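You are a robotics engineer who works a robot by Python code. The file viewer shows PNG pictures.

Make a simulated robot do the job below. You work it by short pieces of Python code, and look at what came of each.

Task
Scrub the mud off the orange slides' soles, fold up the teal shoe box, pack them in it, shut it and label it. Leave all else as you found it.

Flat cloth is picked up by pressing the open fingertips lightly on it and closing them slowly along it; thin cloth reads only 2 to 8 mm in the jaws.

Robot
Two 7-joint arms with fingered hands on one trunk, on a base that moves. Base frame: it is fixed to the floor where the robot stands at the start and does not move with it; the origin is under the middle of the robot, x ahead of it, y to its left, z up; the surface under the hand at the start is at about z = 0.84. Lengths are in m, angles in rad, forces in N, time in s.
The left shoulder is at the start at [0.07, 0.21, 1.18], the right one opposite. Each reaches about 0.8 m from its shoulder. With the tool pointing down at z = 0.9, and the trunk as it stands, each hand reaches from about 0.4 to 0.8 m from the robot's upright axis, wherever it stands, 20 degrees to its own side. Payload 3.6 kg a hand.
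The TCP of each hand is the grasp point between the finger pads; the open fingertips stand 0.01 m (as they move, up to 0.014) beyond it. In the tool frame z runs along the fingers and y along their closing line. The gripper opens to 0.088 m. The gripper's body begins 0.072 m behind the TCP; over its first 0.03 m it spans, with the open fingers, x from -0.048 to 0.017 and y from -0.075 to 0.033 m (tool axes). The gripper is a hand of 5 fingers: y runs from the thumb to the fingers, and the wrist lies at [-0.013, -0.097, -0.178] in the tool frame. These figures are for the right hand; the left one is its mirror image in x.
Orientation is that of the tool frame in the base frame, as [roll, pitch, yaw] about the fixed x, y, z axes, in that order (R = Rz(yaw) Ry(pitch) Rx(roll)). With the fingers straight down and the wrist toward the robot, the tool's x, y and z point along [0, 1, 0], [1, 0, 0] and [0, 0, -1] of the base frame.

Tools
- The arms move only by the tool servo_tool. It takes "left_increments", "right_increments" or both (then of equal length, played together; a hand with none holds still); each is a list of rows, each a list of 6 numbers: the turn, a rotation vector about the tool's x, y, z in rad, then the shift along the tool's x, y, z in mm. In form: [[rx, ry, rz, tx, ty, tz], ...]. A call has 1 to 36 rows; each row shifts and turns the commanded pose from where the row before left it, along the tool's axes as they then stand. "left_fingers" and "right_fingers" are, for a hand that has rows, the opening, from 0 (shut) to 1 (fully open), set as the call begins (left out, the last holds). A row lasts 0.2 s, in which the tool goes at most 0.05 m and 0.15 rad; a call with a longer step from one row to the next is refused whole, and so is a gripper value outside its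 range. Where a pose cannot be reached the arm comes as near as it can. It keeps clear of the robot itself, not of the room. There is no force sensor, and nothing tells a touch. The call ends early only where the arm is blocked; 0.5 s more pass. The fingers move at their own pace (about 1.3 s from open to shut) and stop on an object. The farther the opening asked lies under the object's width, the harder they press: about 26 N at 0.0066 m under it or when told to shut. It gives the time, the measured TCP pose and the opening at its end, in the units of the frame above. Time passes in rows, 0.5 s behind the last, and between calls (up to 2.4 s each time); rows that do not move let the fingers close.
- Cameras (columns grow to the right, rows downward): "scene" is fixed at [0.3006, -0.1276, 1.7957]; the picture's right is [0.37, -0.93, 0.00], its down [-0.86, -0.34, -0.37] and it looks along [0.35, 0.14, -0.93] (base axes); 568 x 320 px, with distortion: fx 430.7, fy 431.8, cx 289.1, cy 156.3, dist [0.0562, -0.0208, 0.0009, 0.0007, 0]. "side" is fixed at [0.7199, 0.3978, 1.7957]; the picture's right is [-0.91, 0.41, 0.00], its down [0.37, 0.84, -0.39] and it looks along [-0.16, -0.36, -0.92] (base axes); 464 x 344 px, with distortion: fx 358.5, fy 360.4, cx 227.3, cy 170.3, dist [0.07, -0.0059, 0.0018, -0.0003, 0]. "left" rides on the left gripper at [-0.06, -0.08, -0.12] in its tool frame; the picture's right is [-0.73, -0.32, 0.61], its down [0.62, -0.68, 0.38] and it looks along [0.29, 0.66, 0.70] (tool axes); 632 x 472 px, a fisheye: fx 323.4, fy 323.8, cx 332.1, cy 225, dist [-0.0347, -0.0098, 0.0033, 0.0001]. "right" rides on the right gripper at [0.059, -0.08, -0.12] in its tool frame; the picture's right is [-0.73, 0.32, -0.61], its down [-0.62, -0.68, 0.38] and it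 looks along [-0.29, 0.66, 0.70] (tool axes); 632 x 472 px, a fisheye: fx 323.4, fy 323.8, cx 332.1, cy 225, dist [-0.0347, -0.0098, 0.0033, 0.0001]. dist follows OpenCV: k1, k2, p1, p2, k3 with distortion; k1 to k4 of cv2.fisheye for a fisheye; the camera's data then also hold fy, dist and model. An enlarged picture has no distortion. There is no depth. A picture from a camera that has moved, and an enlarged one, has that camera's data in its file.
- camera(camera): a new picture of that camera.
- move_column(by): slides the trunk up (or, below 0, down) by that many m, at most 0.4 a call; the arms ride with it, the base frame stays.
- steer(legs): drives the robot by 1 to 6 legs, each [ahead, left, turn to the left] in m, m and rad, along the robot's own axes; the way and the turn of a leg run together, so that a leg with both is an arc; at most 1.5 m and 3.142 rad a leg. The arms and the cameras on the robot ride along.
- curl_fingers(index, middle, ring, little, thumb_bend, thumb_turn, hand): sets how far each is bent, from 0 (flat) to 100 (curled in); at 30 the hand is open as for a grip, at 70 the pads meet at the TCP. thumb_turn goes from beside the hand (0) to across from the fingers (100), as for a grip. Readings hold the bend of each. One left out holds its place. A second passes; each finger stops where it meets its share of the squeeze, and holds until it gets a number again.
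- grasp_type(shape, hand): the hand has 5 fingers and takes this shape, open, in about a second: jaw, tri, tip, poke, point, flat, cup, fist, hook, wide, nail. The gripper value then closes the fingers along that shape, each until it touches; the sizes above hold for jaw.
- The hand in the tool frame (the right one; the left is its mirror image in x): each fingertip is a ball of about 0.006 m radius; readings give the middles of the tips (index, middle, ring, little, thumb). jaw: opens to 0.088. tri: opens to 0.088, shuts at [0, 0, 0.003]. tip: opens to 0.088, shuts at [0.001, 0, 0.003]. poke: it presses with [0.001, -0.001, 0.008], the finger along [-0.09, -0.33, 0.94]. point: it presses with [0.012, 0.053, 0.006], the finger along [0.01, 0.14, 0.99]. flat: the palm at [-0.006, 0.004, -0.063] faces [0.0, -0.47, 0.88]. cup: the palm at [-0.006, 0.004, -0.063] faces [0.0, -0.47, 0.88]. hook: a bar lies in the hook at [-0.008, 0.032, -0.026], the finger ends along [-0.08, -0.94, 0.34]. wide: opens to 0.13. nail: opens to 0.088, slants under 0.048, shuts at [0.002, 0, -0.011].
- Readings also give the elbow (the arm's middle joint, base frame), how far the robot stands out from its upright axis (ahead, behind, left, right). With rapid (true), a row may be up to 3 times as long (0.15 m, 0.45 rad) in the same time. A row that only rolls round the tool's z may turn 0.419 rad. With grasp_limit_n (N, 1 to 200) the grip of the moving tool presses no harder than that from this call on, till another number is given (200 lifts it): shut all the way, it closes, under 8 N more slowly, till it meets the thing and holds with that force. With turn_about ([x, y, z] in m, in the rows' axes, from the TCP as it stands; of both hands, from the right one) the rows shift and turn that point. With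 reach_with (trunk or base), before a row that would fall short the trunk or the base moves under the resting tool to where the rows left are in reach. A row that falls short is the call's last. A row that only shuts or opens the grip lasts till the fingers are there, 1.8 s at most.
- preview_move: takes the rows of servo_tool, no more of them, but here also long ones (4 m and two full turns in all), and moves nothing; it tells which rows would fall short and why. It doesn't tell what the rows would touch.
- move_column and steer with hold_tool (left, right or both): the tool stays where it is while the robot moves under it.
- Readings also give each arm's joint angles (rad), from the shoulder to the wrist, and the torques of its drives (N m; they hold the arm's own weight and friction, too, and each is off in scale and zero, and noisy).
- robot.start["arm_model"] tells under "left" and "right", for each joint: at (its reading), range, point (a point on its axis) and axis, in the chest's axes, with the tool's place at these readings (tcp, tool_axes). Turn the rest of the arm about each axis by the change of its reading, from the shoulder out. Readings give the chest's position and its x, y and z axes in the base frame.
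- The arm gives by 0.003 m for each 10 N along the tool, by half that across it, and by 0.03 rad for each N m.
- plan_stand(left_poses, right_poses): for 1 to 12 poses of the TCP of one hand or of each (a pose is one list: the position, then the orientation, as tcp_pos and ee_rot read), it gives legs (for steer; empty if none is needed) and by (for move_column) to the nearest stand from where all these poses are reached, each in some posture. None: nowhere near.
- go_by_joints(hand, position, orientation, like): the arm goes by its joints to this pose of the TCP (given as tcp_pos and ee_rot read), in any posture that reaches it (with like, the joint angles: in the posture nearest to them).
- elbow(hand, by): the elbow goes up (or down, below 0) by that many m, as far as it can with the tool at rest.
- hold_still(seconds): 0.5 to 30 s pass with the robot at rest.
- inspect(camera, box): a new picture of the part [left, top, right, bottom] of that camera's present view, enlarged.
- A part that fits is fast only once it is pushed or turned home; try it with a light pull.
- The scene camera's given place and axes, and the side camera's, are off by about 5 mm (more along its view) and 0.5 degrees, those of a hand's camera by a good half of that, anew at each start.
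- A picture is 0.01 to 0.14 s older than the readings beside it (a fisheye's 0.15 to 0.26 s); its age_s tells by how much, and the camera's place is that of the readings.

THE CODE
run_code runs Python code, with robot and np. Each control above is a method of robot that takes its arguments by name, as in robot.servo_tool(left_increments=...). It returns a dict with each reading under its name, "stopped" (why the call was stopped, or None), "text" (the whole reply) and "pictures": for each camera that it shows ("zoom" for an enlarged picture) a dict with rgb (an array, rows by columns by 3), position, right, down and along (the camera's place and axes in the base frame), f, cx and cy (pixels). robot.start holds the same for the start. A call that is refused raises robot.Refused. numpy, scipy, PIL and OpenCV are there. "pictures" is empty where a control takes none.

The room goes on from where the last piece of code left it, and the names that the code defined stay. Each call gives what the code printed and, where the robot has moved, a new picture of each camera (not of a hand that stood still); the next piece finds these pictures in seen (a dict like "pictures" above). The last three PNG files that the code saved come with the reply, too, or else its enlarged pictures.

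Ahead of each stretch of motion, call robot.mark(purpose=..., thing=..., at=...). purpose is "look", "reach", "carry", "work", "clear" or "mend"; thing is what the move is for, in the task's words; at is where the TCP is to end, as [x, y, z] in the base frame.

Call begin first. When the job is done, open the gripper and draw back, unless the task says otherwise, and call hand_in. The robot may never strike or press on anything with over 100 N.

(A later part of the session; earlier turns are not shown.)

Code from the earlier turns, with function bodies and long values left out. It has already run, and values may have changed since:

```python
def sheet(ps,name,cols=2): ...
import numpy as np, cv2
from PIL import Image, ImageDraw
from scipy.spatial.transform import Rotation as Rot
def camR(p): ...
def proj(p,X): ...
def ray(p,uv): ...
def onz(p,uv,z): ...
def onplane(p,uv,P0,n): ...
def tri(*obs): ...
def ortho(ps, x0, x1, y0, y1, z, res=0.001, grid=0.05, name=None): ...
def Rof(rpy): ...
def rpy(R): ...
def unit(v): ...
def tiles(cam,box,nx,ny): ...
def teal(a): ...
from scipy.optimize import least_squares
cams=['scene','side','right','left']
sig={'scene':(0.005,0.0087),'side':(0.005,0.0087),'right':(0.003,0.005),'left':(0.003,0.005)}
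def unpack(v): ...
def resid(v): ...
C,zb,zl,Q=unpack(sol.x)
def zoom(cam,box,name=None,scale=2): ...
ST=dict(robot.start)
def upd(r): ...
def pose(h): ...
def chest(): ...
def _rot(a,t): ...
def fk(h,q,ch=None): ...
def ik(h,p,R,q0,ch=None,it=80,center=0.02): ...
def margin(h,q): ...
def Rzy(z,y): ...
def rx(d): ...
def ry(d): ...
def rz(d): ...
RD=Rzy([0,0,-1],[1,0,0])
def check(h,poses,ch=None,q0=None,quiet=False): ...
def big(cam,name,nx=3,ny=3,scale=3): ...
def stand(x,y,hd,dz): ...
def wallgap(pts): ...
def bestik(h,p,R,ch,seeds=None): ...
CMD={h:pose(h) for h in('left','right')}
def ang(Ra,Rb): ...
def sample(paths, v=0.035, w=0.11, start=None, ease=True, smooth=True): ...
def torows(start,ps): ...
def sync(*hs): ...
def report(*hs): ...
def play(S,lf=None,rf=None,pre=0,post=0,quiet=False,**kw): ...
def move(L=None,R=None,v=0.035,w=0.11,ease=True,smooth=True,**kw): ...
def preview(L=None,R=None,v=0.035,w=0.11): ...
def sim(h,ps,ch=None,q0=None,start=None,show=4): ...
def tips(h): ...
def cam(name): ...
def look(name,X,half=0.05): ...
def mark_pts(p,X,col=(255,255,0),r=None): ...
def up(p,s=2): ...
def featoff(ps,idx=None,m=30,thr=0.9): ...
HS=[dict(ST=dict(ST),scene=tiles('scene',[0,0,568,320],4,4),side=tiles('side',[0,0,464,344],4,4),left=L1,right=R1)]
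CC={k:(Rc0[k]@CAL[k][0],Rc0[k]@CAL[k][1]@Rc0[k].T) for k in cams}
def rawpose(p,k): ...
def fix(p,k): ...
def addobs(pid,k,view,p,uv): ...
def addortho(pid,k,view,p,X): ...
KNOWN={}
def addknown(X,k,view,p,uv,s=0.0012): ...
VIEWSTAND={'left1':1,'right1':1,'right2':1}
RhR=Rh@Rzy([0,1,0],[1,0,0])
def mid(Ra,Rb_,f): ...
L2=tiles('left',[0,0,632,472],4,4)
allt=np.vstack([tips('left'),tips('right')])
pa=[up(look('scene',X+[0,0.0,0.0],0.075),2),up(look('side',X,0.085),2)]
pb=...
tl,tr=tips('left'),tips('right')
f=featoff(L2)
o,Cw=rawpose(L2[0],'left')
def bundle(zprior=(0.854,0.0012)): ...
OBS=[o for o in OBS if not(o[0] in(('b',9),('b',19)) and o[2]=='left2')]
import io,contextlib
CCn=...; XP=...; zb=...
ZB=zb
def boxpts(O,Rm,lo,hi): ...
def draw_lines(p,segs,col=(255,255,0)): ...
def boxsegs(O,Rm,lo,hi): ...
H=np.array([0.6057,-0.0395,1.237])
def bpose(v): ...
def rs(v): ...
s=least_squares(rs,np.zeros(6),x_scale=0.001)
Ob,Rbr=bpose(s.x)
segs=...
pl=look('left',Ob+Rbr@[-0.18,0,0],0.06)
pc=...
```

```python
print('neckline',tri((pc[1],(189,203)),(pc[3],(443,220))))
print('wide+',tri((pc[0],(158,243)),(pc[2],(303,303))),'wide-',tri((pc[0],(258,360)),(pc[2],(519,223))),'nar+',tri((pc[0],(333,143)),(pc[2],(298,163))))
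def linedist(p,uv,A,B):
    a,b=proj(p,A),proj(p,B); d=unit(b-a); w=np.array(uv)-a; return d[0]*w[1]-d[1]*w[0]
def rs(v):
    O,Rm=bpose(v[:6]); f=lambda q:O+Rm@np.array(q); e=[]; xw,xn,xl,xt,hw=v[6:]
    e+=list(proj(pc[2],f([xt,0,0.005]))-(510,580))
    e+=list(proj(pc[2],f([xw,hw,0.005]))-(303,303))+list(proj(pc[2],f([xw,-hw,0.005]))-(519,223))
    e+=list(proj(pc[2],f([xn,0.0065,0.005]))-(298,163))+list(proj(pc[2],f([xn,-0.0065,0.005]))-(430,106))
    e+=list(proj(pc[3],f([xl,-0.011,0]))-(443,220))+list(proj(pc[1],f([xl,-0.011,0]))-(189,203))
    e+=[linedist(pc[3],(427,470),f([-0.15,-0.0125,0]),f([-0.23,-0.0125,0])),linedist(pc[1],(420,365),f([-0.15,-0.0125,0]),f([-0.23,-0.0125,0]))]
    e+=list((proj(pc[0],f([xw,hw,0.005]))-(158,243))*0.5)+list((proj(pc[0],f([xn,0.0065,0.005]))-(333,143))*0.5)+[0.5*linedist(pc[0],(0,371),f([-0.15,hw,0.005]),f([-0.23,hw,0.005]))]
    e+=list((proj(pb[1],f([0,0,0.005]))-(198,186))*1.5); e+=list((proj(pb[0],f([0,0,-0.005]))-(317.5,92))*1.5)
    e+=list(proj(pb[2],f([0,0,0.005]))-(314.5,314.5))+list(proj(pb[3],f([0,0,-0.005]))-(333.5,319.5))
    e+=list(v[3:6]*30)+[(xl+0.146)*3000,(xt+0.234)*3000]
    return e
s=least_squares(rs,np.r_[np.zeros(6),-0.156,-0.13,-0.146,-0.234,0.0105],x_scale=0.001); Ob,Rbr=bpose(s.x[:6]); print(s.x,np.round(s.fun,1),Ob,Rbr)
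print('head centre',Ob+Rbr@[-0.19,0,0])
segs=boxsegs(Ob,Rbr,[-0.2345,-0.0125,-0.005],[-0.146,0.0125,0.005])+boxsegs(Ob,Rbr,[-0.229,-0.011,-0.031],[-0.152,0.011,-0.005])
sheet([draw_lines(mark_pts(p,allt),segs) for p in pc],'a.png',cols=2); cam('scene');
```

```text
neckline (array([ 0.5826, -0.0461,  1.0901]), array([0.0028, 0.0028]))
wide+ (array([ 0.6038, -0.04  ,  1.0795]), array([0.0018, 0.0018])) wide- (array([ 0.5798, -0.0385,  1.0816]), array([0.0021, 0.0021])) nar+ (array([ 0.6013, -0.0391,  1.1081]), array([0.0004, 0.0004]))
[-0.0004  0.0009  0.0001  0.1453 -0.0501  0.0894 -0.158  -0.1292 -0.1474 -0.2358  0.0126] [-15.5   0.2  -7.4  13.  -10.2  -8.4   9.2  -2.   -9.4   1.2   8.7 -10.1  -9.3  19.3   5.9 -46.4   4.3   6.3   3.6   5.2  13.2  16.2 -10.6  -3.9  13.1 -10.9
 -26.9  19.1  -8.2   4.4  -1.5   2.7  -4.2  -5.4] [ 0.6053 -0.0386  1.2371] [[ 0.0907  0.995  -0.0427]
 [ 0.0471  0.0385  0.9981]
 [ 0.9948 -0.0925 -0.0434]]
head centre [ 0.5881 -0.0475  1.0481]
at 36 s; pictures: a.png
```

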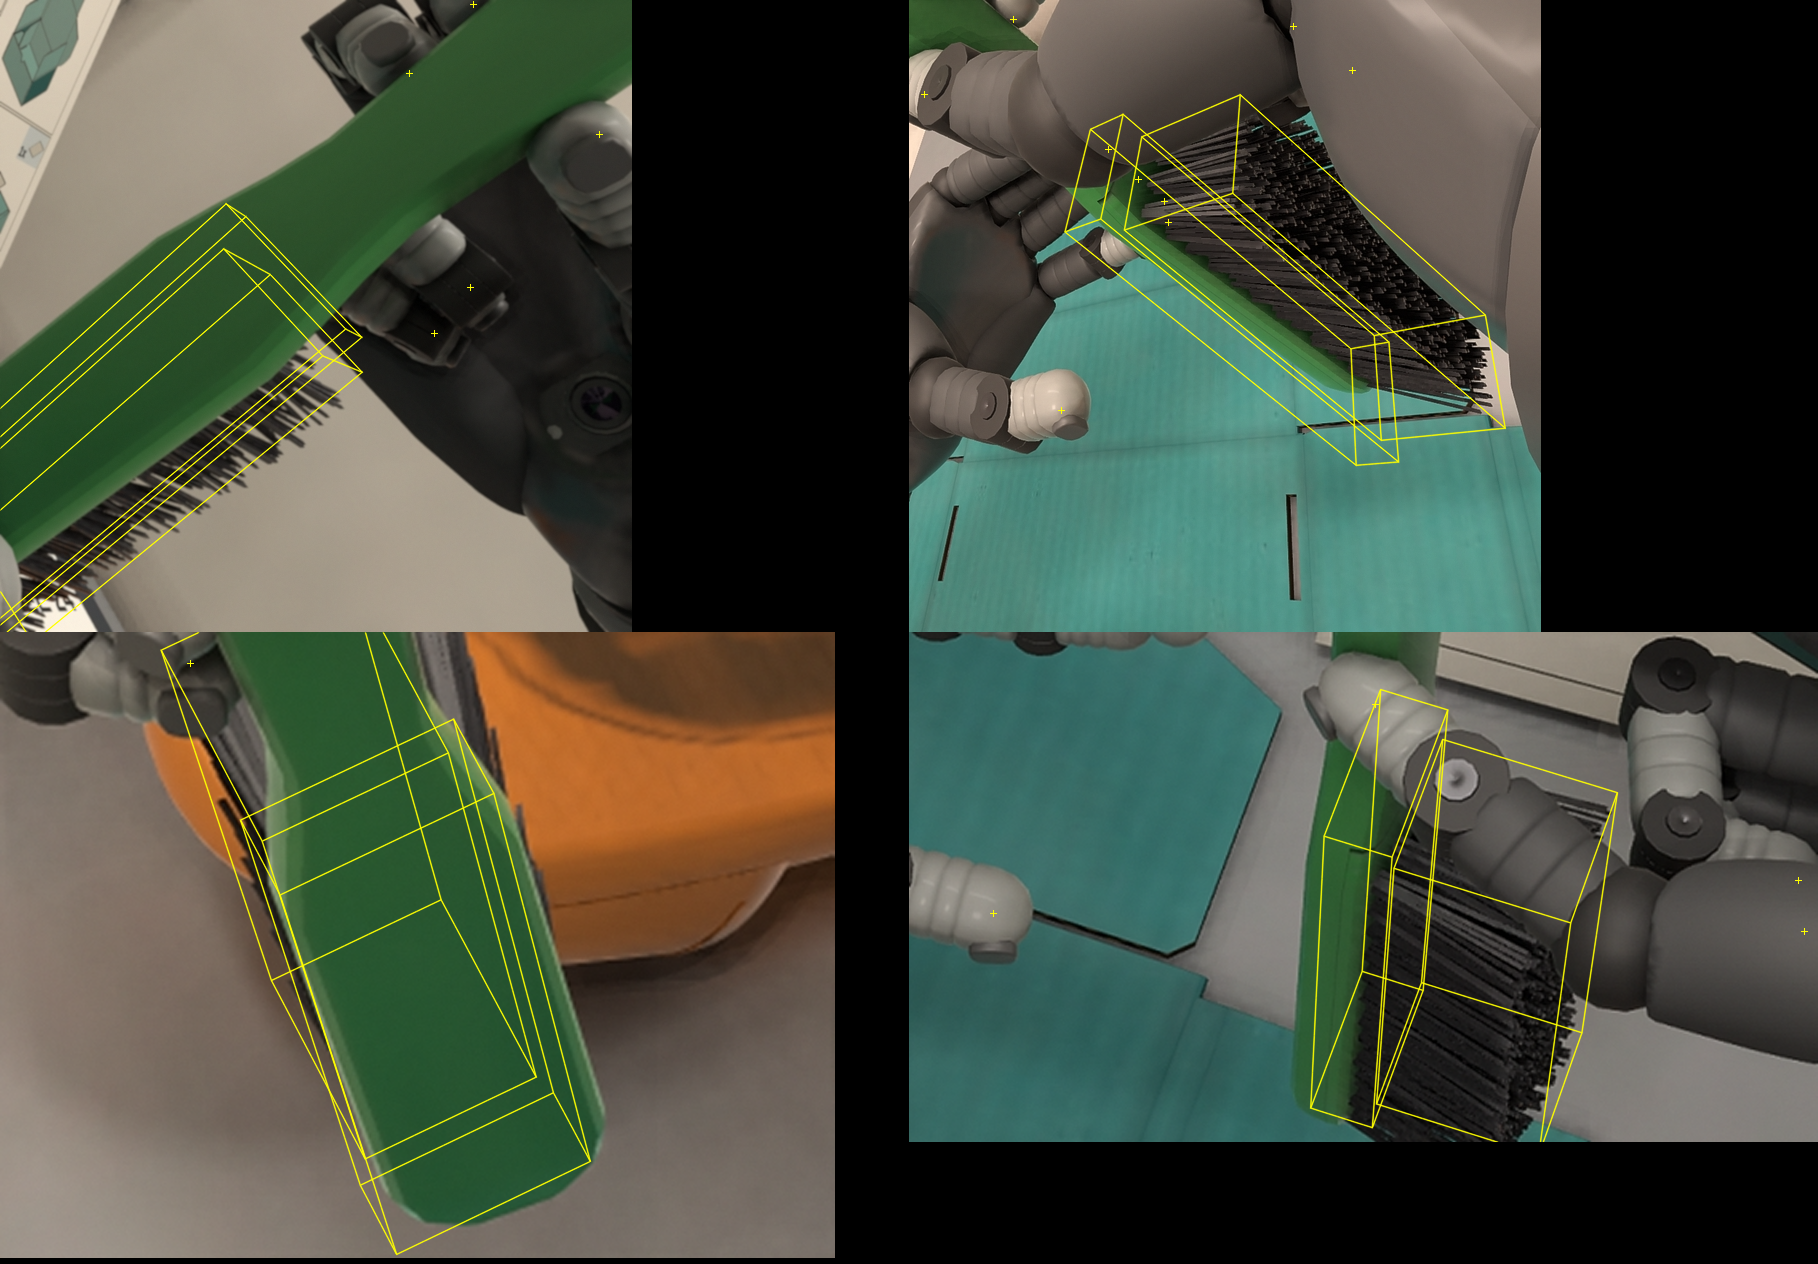

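```python
upd(robot.hold_still(seconds=1.0)); report(); print(ST['right_fingertips'],ST['right_bend'])
allt=np.vstack([tips('left'),tips('right')])
pc=[look('left',Ob+Rbr@[-0.15,0,0],0.04),look('right',Ob+Rbr@[-0.17,0,0],0.05),up(look('side',Ob+Rbr@[-0.18,0,0],0.04),1.8),up(look('scene',Ob+Rbr@[-0.18,0,0],0.05),1.6)]
sheet([draw_lines(mark_pts(p,allt),segs) for p in pc],'a.png',cols=2)
```

```text
left tcp [0.6009 0.0045 1.0458] off mm [-2.4 -0.5  0.8] rot [ 0.002  0.003 -0.004] open 0.0551 q [ 0.14  0.78 -0.4   1.66  2.45 -0.59 -0.14] elbow [0.2512, 0.3, 1.0783] gap 0.12
right tcp [ 0.599  -0.0502  1.1316] off mm [-1.  -0.2  1.6] rot [-0.     0.001  0.004] open 0.0111 q [ 0.58  0.41 -0.96  1.85 -2.84  0.28 -1.16] elbow [0.2946, -0.4375, 1.0662] gap 0.14
[[0.0083, 0.0098, 0.0029], [-0.0056, 0.0106, 0.0031], [-0.021, -0.003, -0.0556], [-0.031, -0.0052, -0.0588], [-0.0004, -0.0158, 0.0016]] [66.0, 66.0, 100.0, 100.0, 61.0, 100.0]
at 37 s; pictures: scene, side, a.png
```

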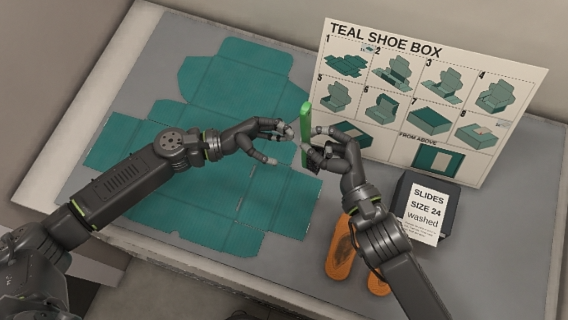

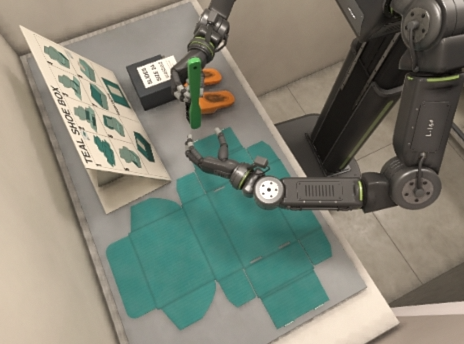

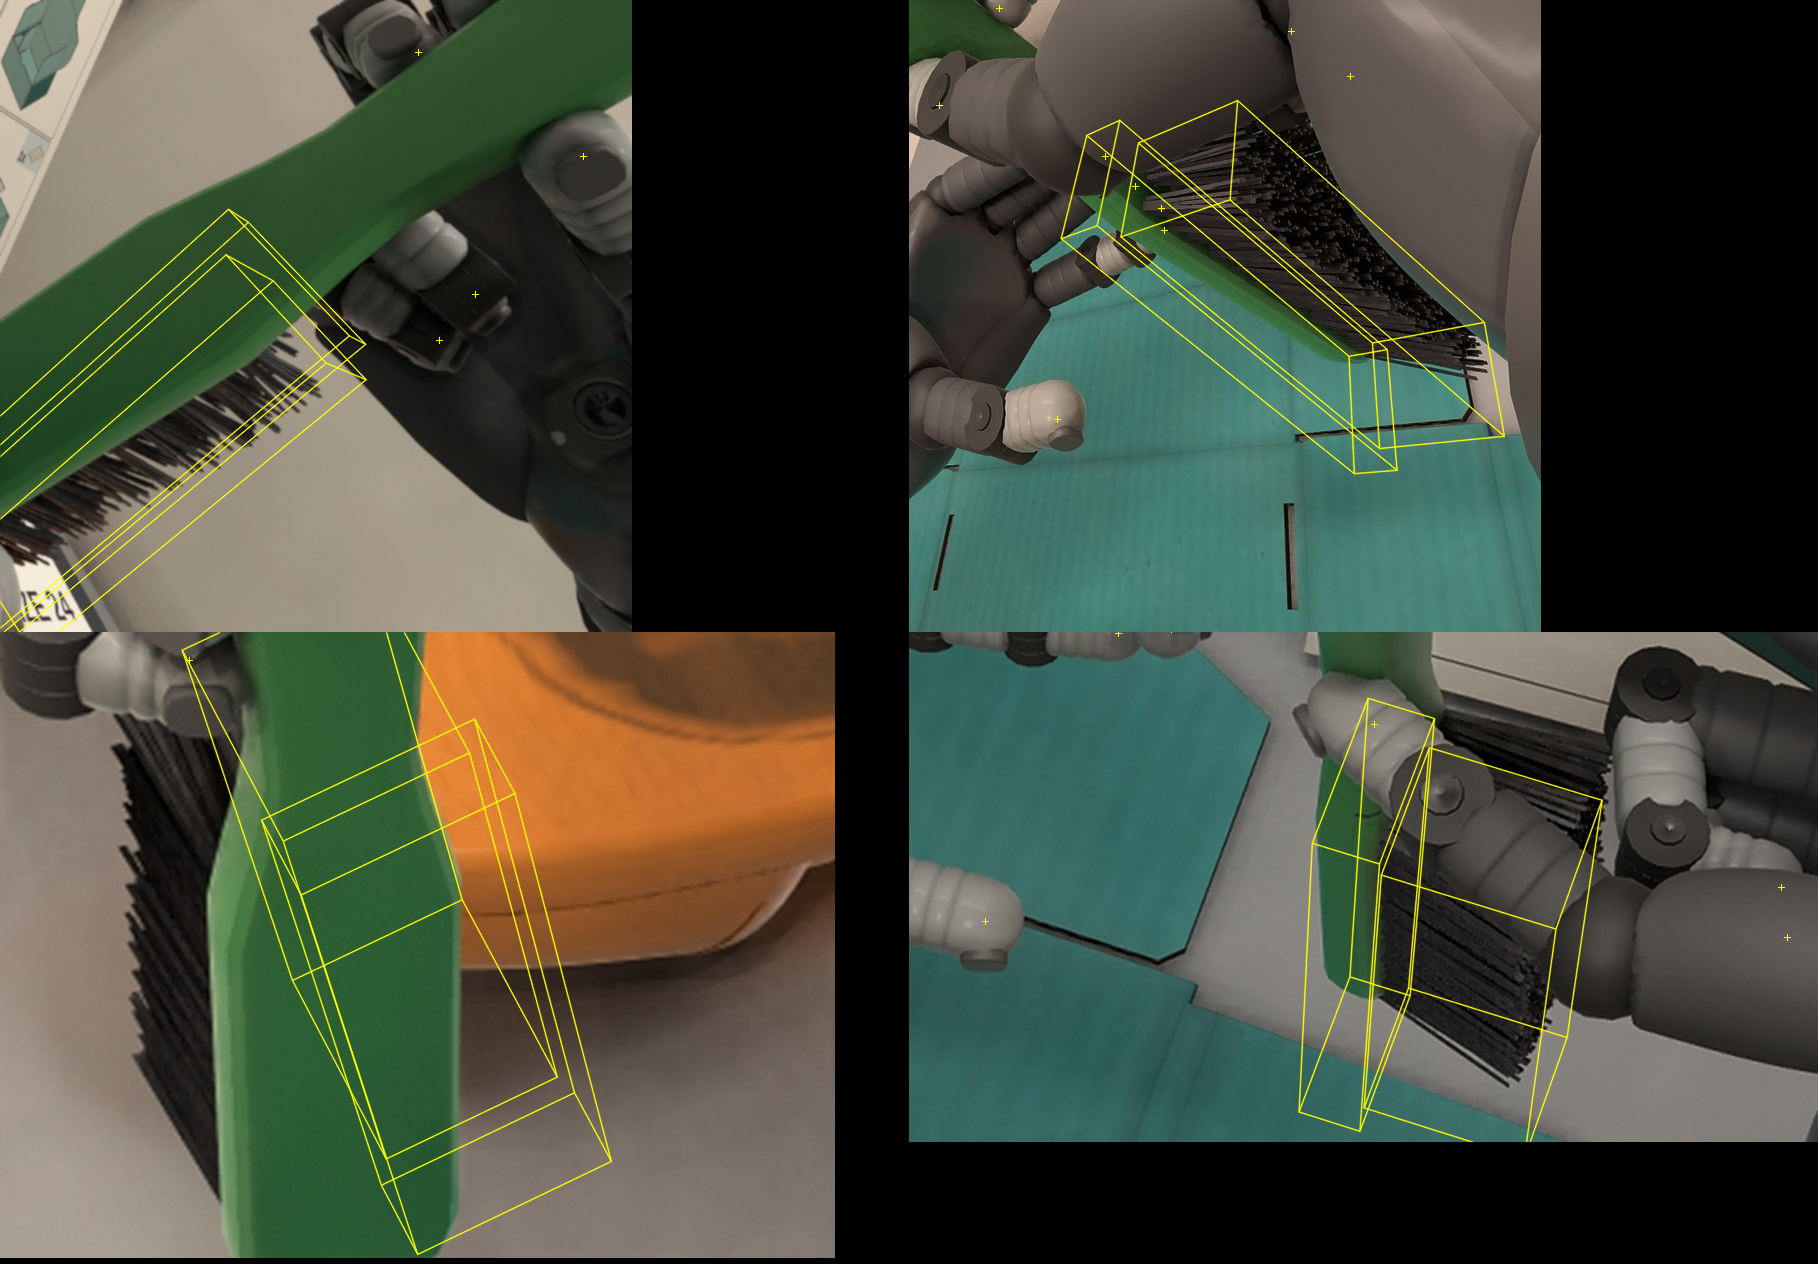

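```python
zb_=unit([0.04,0.998,-0.045]); xb_=unit([0.0,0.045,1.0]); 
RgL=Rzy(-zb_,np.cross(-zb_,-xb_)); print(RgL)
pg=np.array([0.5985,-0.0465,1.053])+0.002*zb_-np.array([-0.0024,-0.0005,0.0008])
robot.mark(purpose='reach',thing='brush',at=pg.tolist())
move(L=[(pg,RgL)],lf=0.72,v=0.018)
allt=np.vstack([tips('left'),tips('right')]); print(allt)
pc=[look('left',pg,0.05),look('right',pg,0.06),up(look('side',pg,0.055),1.8),up(look('scene',pg,0.06),1.6)]
sheet([mark_pts(p,allt) for p in pc],'a.png',cols=2)
```

```text
[[-0.      0.9992 -0.04  ]
 [-0.045  -0.04   -0.9982]
 [-0.999   0.0018  0.045 ]]
left tcp [ 0.5986 -0.0454  1.0522] off mm [-2.4 -1.4  0.1] rot [-0.004  0.001  0.002] open 0.0655 q [ 0.14  0.69 -0.46  1.75  2.39 -0.4  -0.11] elbow [0.2501, 0.2785, 1.0609] gap 0.12
[[ 0.6349 -0.0503  1.0571]
 [ 0.6366 -0.0502  1.0438]
 [ 0.6365 -0.0478  1.0287]
 [ 0.6382 -0.0366  1.0155]
 [ 0.5598 -0.0477  1.0524]
 [ 0.609  -0.0485  1.1399]
 [ 0.6099 -0.0484  1.126 ]
 [ 0.5904 -0.1054  1.1106]
 [ 0.5879 -0.1084  1.1006]
 [ 0.5834 -0.0472  1.1312]]
at 39 s; pictures: scene, left, side, a.png
```

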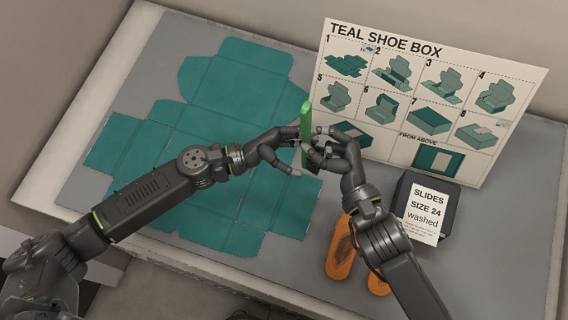

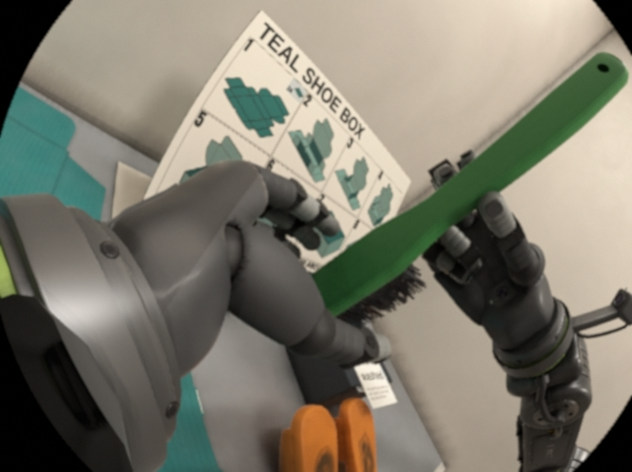

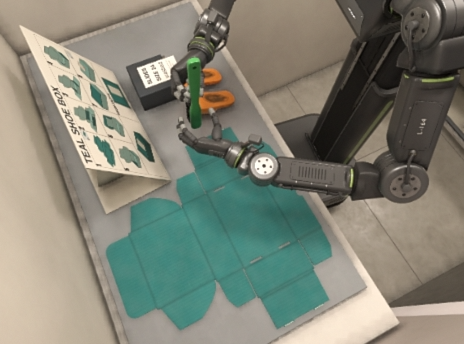

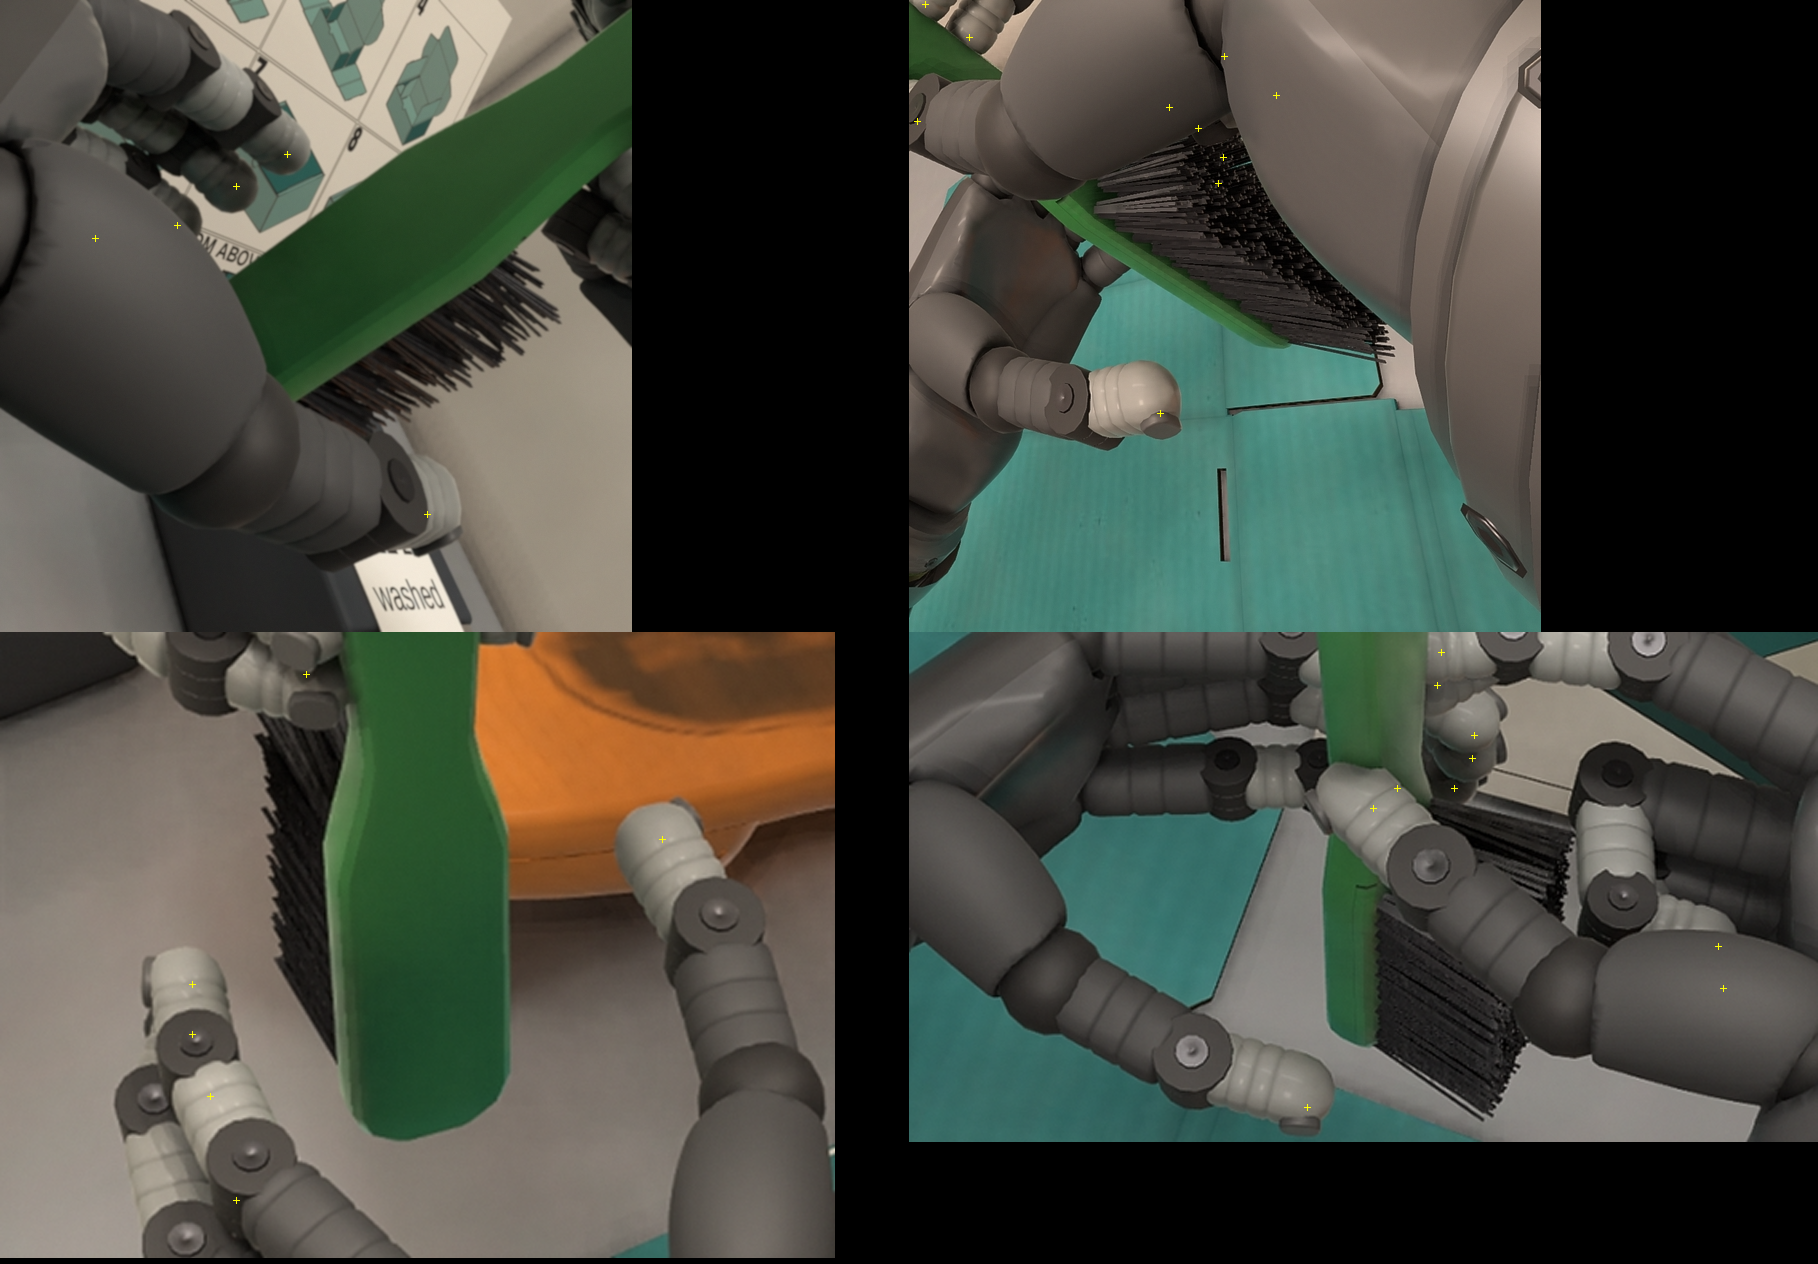

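```python
pg=pg+[0.002,0.0005,0]
move(L=[(pg,RgL)],lf=0.0,post=5,grasp_limit_n=200)
print(ST['left_fingertips'],ST['left_bend']); report('right'); print(ST['right_fingertips'])
allt=np.vstack([tips('left'),tips('right')])
pc=[look('left',pg,0.05),look('right',pg,0.06),up(look('side',pg,0.055),1.8),up(look('scene',pg,0.06),1.6)]
sheet([mark_pts(p,allt) for p in pc],'a.png',cols=2)
```

```text
left tcp [ 0.6003 -0.0437  1.0518] off mm [-2.7 -0.2 -0.3] rot [ 0. -0. -0.] open 0.0209 q [ 0.14  0.69 -0.46  1.74  2.39 -0.41 -0.11] elbow [0.2522, 0.2771, 1.0615] gap 0.12
[[-0.005, 0.0147, 0.0039], [0.009, 0.0144, 0.0045], [0.0232, 0.015, 0.0013], [0.0355, 0.0139, -0.0092], [-0.0001, -0.0228, 0.0031]] [62.0, 62.0, 62.0, 64.0, 57.0, 100.0]
right tcp [ 0.5989 -0.0503  1.1316] off mm [-1.1 -0.3  1.6] rot [-0.     0.003  0.004] open 0.0111 q [ 0.58  0.41 -0.96  1.85 -2.84  0.28 -1.16] elbow [0.2946, -0.4375, 1.0662] gap 0.14
[[0.0083, 0.0098, 0.0029], [-0.006, 0.0099, 0.0034], [-0.021, -0.003, -0.0556], [-0.031, -0.0052, -0.0588], [0.0012, -0.0157, 0.0022]]
at 41 s; pictures: scene, left, side, a.png
```

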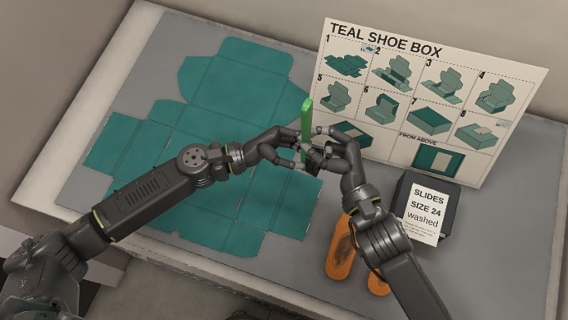

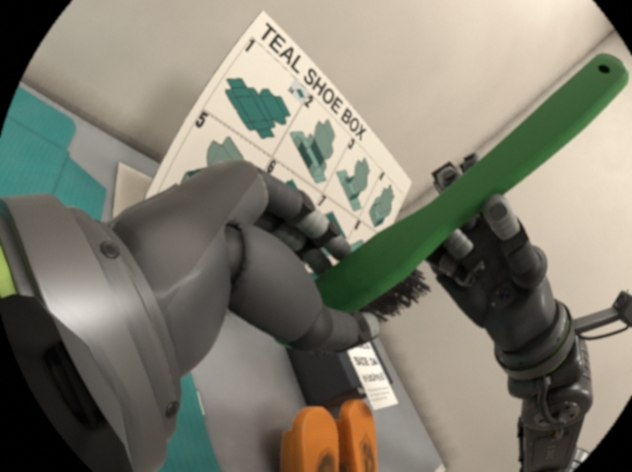

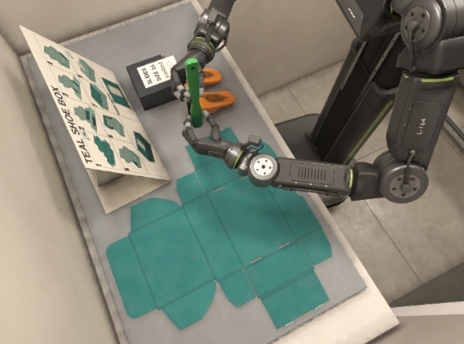

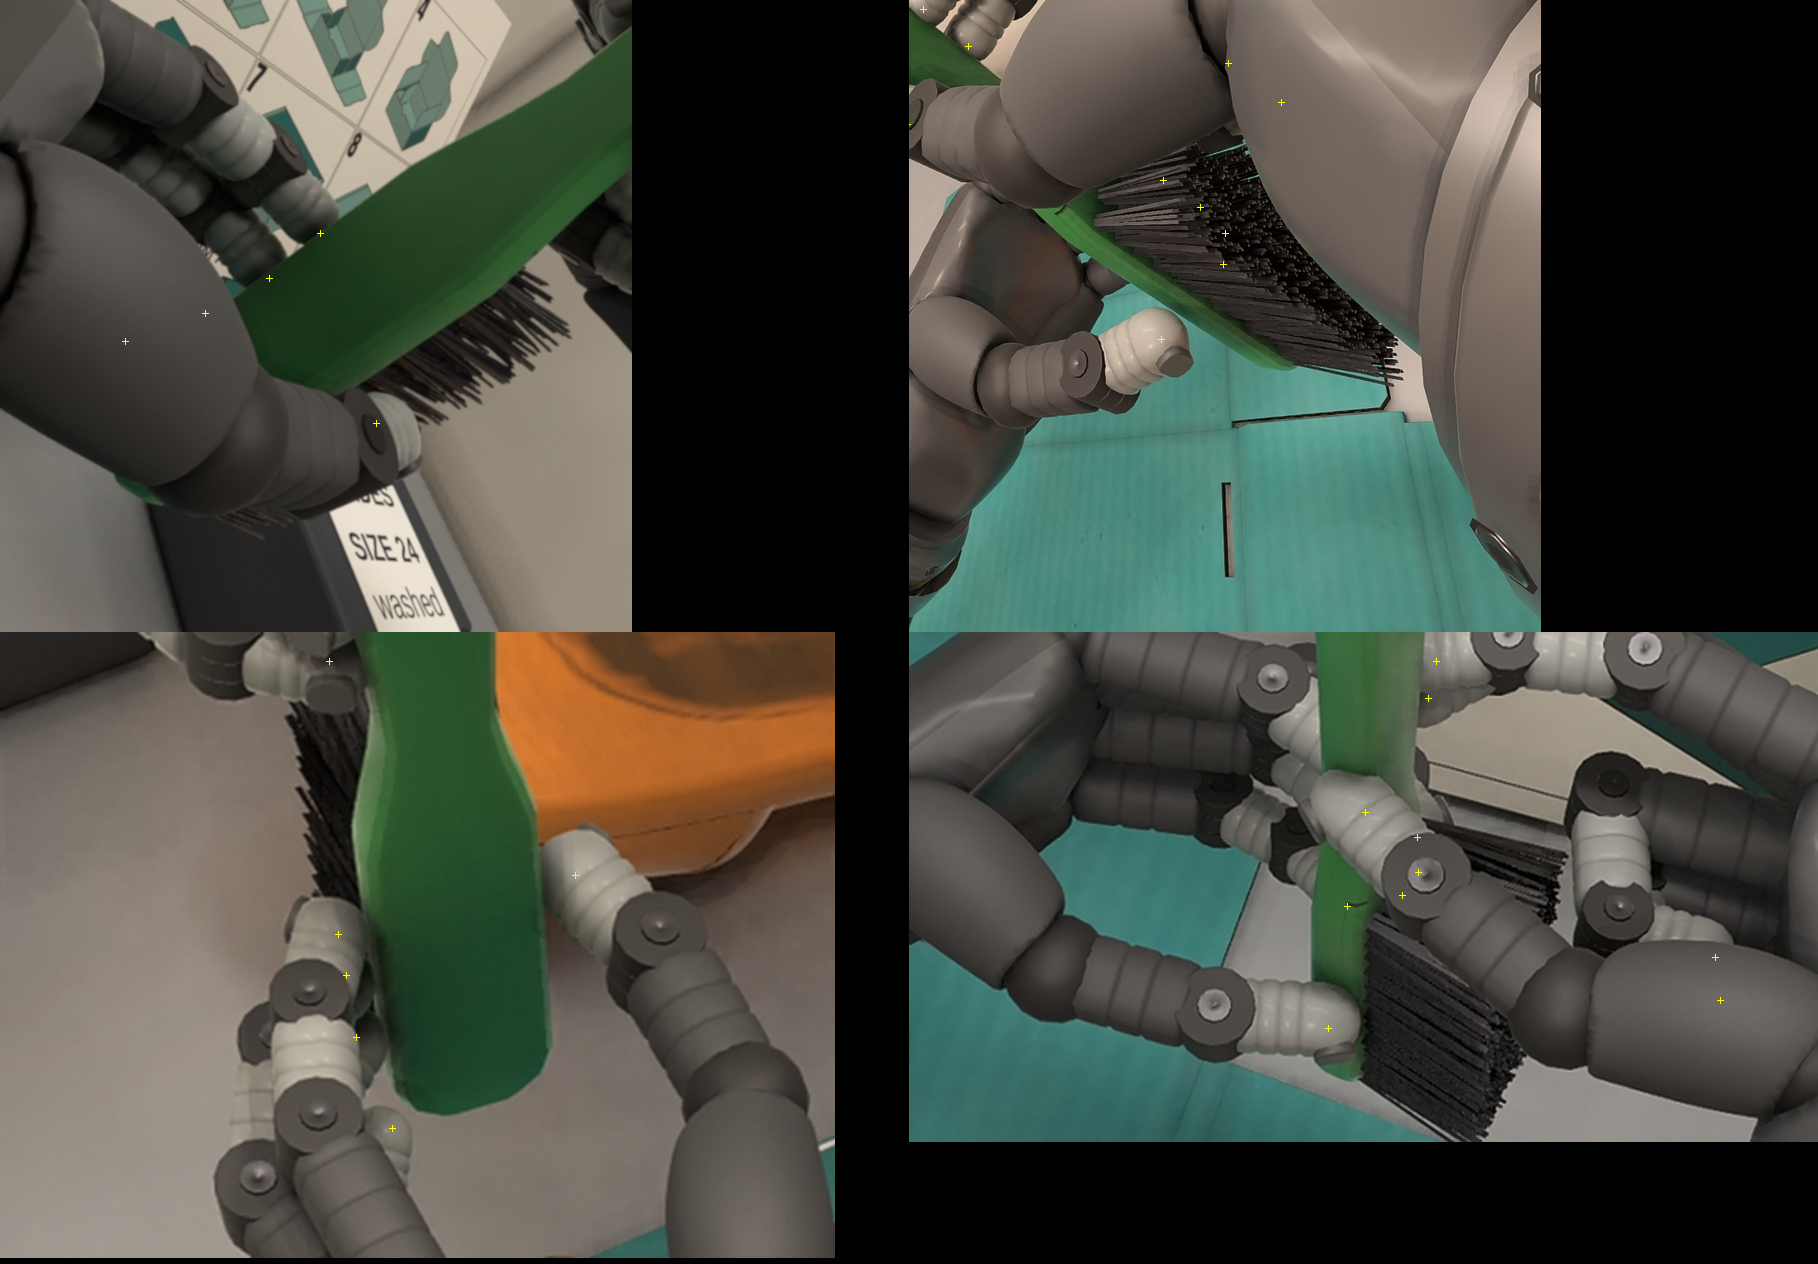

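```python
from scipy.optimize import minimize
def samp(ps,P):
    if isinstance(ps,dict): ps=[ps]
    out=np.full(P.shape[:-1]+(3,),np.nan,np.float32)
    for p in ps:
        uv=proj(p,P).astype(np.float32); h,w=p['rgb'].shape[:2]
        ok=(uv[...,0]>=0)&(uv[...,0]<=w-1)&(uv[...,1]>=0)&(uv[...,1]<=h-1)
        if ok.any(): out[ok]=cv2.remap(p['rgb'].astype(np.float32),uv[...,0],uv[...,1],cv2.INTER_LINEAR)[ok]
    return out
HS[0]['scene']=[fix(dict(p,raw=rawpose(p,'scene')),'scene') for p in HS[0]['scene']]; HS[0]['side']=[fix(dict(p,raw=rawpose(p,'side')),'side') for p in HS[0]['side']]
def planeP(c,v,hx=0.045,hy=0.022,res=0.0005):
    X,Y=np.meshgrid(np.arange(hx,-hx,-res),np.arange(hy,-hy,-res),indexing='ij'); return np.stack([c[0]+X,c[1]+Y,v[0]+v[1]*X+v[2]*Y],-1)
SOLE={}; ims=[]
for nm,c in(('A',(0.495,-0.170)),('B',(0.497,-0.265))):
    def cost(v):
        P=planeP(c,v*[0.01,1,1]+[0.88,0,0]); a=samp(HS[0]['scene'],P)[...,0]; b=samp(HS[0]['side'],P)[...,0]
        ok=np.isfinite(a+b); return -np.corrcoef(a[ok],b[ok])[0,1]
    s=minimize(cost,[0.7,0.38,0.01],method='Nelder-Mead',options=dict(xatol=1e-3,fatol=1e-5,initial_simplex=np.array([[0.7,0.38,0],[1.0,0.38,0],[0.7,0.45,0],[0.7,0.38,0.08]]))); v=s.x*[0.01,1,1]+[0.88,0,0]
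    print(nm,v,s.fun,np.degrees(np.arctan(v[1]))); SOLE[nm]=(c,v)
    P=planeP(c,v,0.11,0.05,0.0004)
    for src in('scene','side'):
        im=np.nan_to_num(samp(HS[0][src],P)).astype(np.uint8).copy()
        for gx in np.arange(0.40,0.61,0.02):
            r_=int((c[0]+0.11-gx)/0.0004); cv2.putText(im,'%.2f'%gx,(0,r_+4),0,0.35,(255,255,0),1); cv2.drawMarker(im,(125,r_),(255,255,0),cv2.MARKER_CROSS,7,1)
        ims.append(im)
Image.fromarray(np.hstack(ims)).save('a.png'); cam('scene');
```

```text
A [ 0.8898  0.4121 -0.0168] -0.9788839301709458 22.396998258415703
B [0.8894 0.4076 0.0163] -0.9877876672626548 22.174183567286054
at 41 s; pictures: a.png
```

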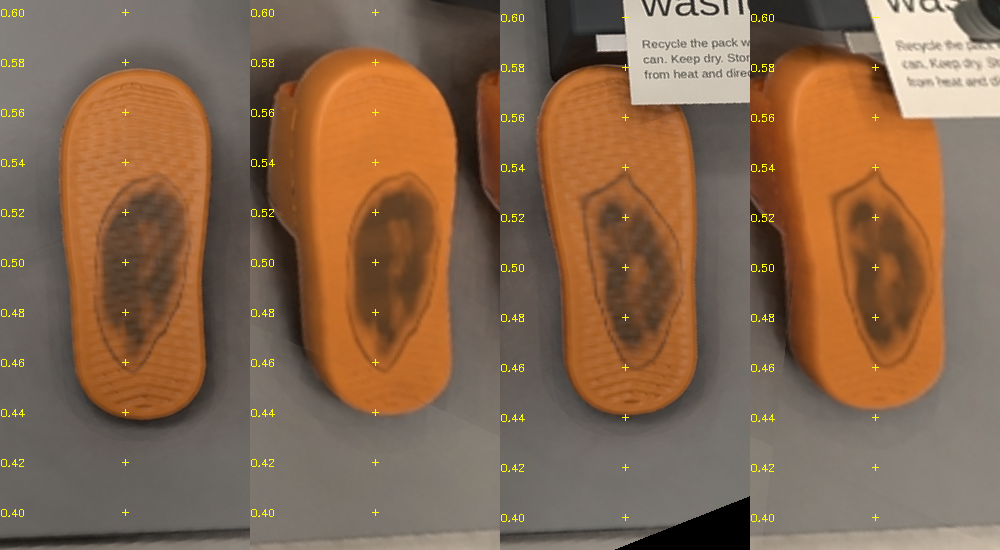

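```python
cp,cR=chest()
for dz in(0,0.05,0.09):
  for yaw in(-20,-35,-50):
    Rs=ry(-22.3)@rz(yaw)@RD; nrm=ry(-22.3)@[0,0,1]; ch2=(cp+[0,0,dz],cR)
    W=[(np.array([x,y,0.8895+(x-0.496)*0.41])+nrm*0.034,Rs) for x,y in[(0.54,-0.175),(0.45,-0.175),(0.54,-0.265),(0.45,-0.265)]]
    print(dz,yaw,end=' '); q=sim('left',W,ch2,start=(CMD['left'][0]+[0,0,dz],CMD['left'][1]),show=0); print('     ',np.round(q,2),fk('left',q,ch2)[2][[3,5]].round(2).tolist())
```

```text
0 -20 left worst err 0.027 0.21 margin 0.00 gap 0.12
      [-0.06 -0.1  -1.04  1.74  2.23  1.14 -2.33] [[0.17, 0.04, 1.0], [0.29, -0.22, 1.03]]
0 -35 left worst err 0.031 0.21 margin 0.00 gap 0.10
      [ 0.08  0.02 -1.13  1.81  2.49  1.14 -2.51] [[0.21, 0.07, 0.99], [0.3, -0.2, 1.04]]
0 -50 left worst err 0.000 0.00 margin 0.26 gap 0.10
      [ 0.27  0.13 -1.25  1.85 -0.38 -1.15  0.5 ] [[0.27, 0.1, 1.01], [0.32, -0.18, 1.05]]
0.05 -20 left worst err 0.014 0.11 margin 0.00 gap 0.13
      [-0.04 -0.08 -1.06  1.57  2.19  1.06 -2.16] [[0.17, 0.05, 1.05], [0.29, -0.22, 1.03]]
0.05 -35 left worst err 0.000 0.00 margin 0.40 gap 0.13
      [ 0.05  0.02 -1.12  1.65 -0.73 -1.    0.74] [[0.2, 0.08, 1.04], [0.3, -0.2, 1.04]]
0.05 -50 left worst err 0.000 0.00 margin 0.44 gap 0.14
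      [ 0.17  0.1  -1.19  1.7  -0.48 -0.97  0.51] [[0.24, 0.1, 1.05], [0.32, -0.18, 1.05]]
0.09 -20 left worst err 0.004 0.04 margin 0.00 gap 0.13
      [-0.01 -0.08 -1.08  1.42  2.14  0.99 -2.01] [[0.18, 0.05, 1.09], [0.29, -0.22, 1.03]]
0.09 -35 left worst err 0.000 0.00 margin 0.36 gap 0.13
      [ 0.02 -0.01 -1.08  1.5  -0.82 -0.88  0.82] [[0.19, 0.07, 1.08], [0.3, -0.2, 1.04]]
0.09 -50 left worst err 0.000 0.00 margin 0.44 gap 0.14
      [ 0.09  0.06 -1.11  1.55 -0.56 -0.82  0.51] [[0.21, 0.09, 1.08], [0.32, -0.18, 1.05]]
at 41 s; pictures: none, as the robot has not moved
```

```python
robot.mark(purpose='clear',thing='brush',at=[0.67,-0.36,1.22])
pr0=CMD['right'][0].copy(); HAND=dict(R=CMD['right'],L=CMD['left'])
Rpark=rz(-45)@RhR; ppark=np.array([0.68,-0.36,1.22])
pathR=[(pr0-RhR[:,2]*0.045,RhR),(ppark,Rpark)]
sim('right',pathR,show=3); preview(R=pathR)
Rs=ry(-22.3)@rz(-35)@RD; nrm=ry(-22.3)@np.array([0,0,1.])
def sole(x,y): return np.array([x,y,0.8895+(x-0.496)*0.41])
pathL=[(sole(0.535,-0.17)+nrm*0.07,Rs)]
preview(L=pathL+[(sole(0.45,-0.175)+nrm*0.034,Rs),(sole(0.54,-0.265)+nrm*0.034,Rs),(sole(0.45,-0.265)+nrm*0.034,Rs)]);
```

```text
right [ 0.597 -0.134  1.132] e 0.000 0.00 m 0.39 g 0.13 [ 0.34  0.47 -0.64  1.97 -2.47  0.35 -1.62]
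   right [ 0.613 -0.229  1.153] e 0.000 0.00 m 0.35 g 0.17 [ 0.13  0.29 -0.23  2.09 -2.51  0.57 -1.79]
   right [ 0.652 -0.319  1.194] e 0.000 0.00 m 0.22 g 0.14 [ 0.22  0.04  0.07  2.08 -2.65  0.79 -1.91]
   right [ 0.68 -0.36  1.22] e 0.000 0.00 m 0.11 g 0.16 [ 0.37 -0.11  0.22  2.02 -2.75  0.88 -2.02]
right worst err 0.000 0.00 margin 0.11 gap 0.12
11 rows; every row is in reach
29 rows; every row is in reach
at 41 s; pictures: scene, side
```

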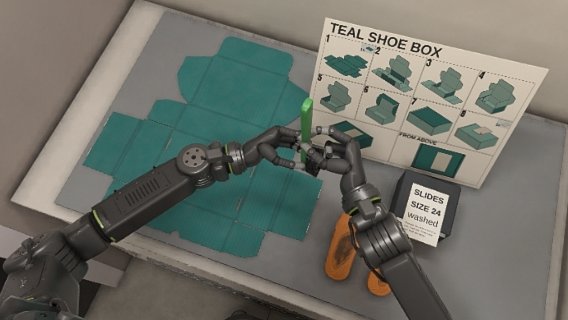

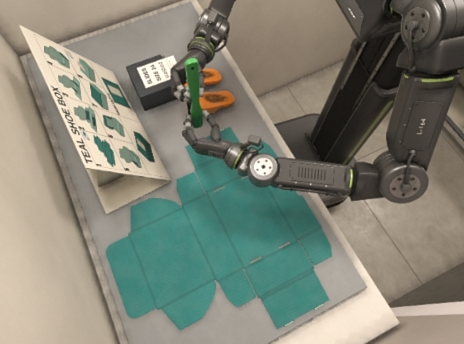

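```python
move(R=pathR,rf=0.6,pre=2,v=[0.025,0.04],post=1)
print(ST['left_fingertips'],ST['left_bend'])
pc=[look('left',pg+[0,0,0.03],0.07),look('right',pg+[0,0,0.06],0.13),up(look('side',pg+[0,0,0.07],0.09),1.8),up(look('scene',pg+[0,0,0.06],0.085),1.6)]
pL_,RL_=pose('left')
def brushsegs(O,Rm): # origin: middle of the block at the middle of the bristle field; x to the handle, z to the back
    return boxsegs(O,Rm,[-0.044,-0.0125,-0.005],[0.044,0.0125,0.005])+boxsegs(O,Rm,[-0.039,-0.011,-0.031],[0.039,0.011,-0.005])+[(O+Rm@[0.044,0,0.005],O+Rm@[0.19,0,0.005]),(O+Rm@[0.044,0,-0.005],O+Rm@[0.19,0,-0.005])]
BH=(np.array([0.006,-0.004,0.003]),np.diag([-1.,1,-1]))
sheet([draw_lines(p,brushsegs(pL_+RL_@BH[0],RL_@BH[1])) for p in pc],'a.png',cols=2)
```

```text
right tcp [ 0.6788 -0.3603  1.2209] off mm [-1.2 -0.3  0.9] rot [-0.003 -0.002  0.001] open 0.0517 q [ 0.33  0.23 -0.01  2.03 -2.86  0.77 -1.56] elbow [0.2499, -0.4012, 1.0248] gap 0.16
[[-0.0039, 0.0121, 0.0041], [0.0088, 0.0125, 0.0026], [0.0242, 0.0142, 0.0005], [0.036, 0.0084, -0.0105], [0.0023, -0.0209, 0.002]] [64.0, 64.0, 63.0, 70.0, 60.0, 100.0]
Traceback (most recent call last):
  File "code49", line 4, in <module>
    pc=[look('left',pg+[0,0,0.03],0.07),look('right',pg+[0,0,0.06],0.13),up(look('side',pg+[0,0,0.07],0.09),1.8),up(look('scene',pg+[0,0,0.06],0.085),1.6)]
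                                        ~~~~^^^^^^^^^^^^^^^^^^^^^^^^^^^^
  File "code8", line 14, in zoom
    r=robot.inspect(camera=cam,box=[int(b) for b in box]); p=fix(r['pictures']['zoom'],cam)
Refused: 494 is not a number from 0 to 472
at 45 s; pictures: scene, right, left, side, 465_zoom.png
```

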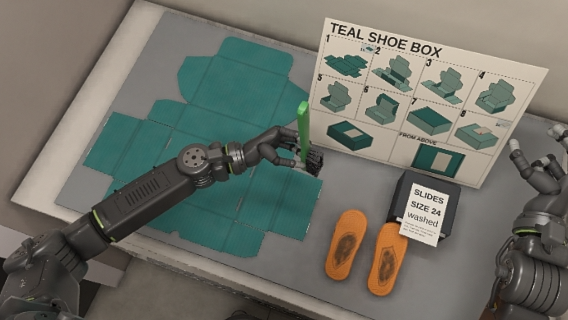

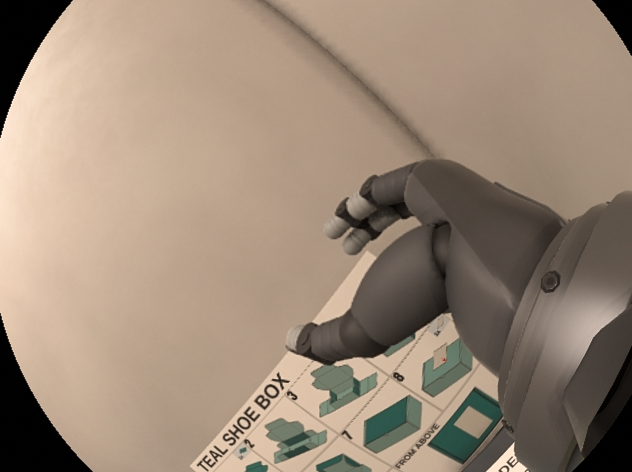

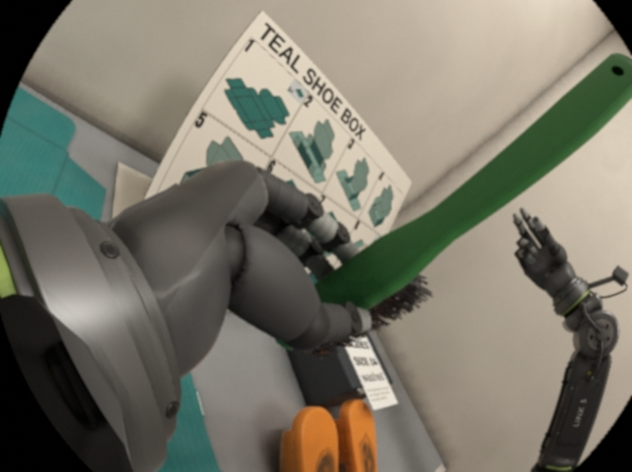

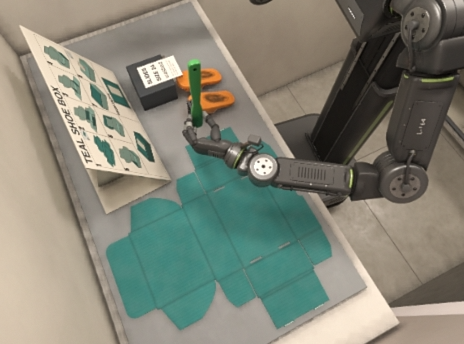

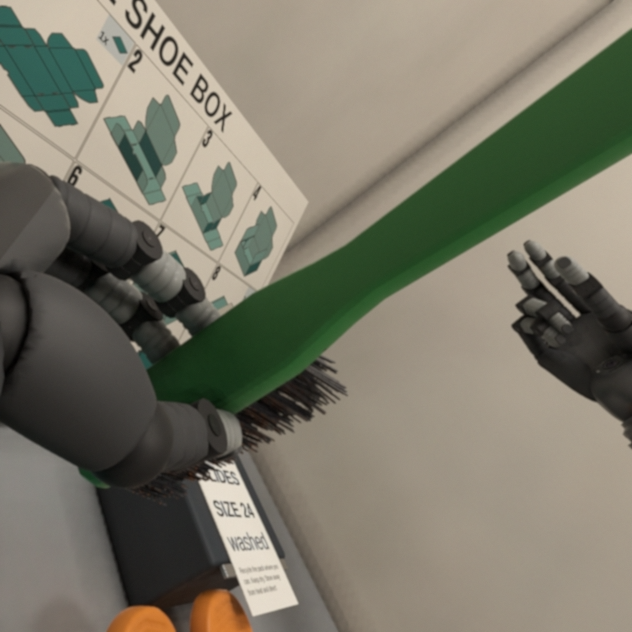

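```python
def brushsegs(O,Rm):
    return boxsegs(O,Rm,[-0.044,-0.0125,-0.005],[0.044,0.0125,0.005])+boxsegs(O,Rm,[-0.039,-0.011,-0.031],[0.039,0.011,-0.005])+[(O+Rm@[0.044,0,0.005],O+Rm@[0.19,0,0.005]),(O+Rm@[0.044,0,-0.005],O+Rm@[0.19,0,-0.005])]
BH=(np.array([0.006,-0.004,0.003]),np.diag([-1.,1,-1]))
robot.mark(purpose='carry',thing='brush',at=pathL[0][0].tolist())
move(L=pathL,post=2)
print(ST['left_fingertips'],ST['left_bend'])
pL_,RL_=pose('left'); c=pL_+RL_@[-0.07,0,0]
pc=[look('left',pL_+RL_@[-0.02,0,0.01],0.07),look('left',pL_+RL_@[-0.17,0,0.0],0.04),up(look('side',c,0.12),1.8),up(look('scene',c,0.11),1.6)]
sheet([draw_lines(p,brushsegs(pL_+RL_@BH[0],RL_@BH[1])) for p in pc],'a.png',cols=2)
```

```text
left tcp [ 0.5066 -0.1699  0.9702] off mm [-1.8  0.1 -0.1] rot [ 0.001 -0.001 -0.   ] open 0.0138 q [ 0.16  0.23 -0.9   2.13 -0.3  -1.24  0.4 ] elbow [0.2437, 0.1409, 1.0021] gap 0.16
[[-0.0025, 0.014, 0.0042], [0.01, 0.0132, 0.0028], [0.0226, 0.0117, 0.0005], [0.036, 0.0084, -0.0105], [-0.0001, -0.0202, 0.0018]] [63.0, 64.0, 65.0, 70.0, 57.0, 100.0]
at 51 s; pictures: scene, left, side, a.png
```

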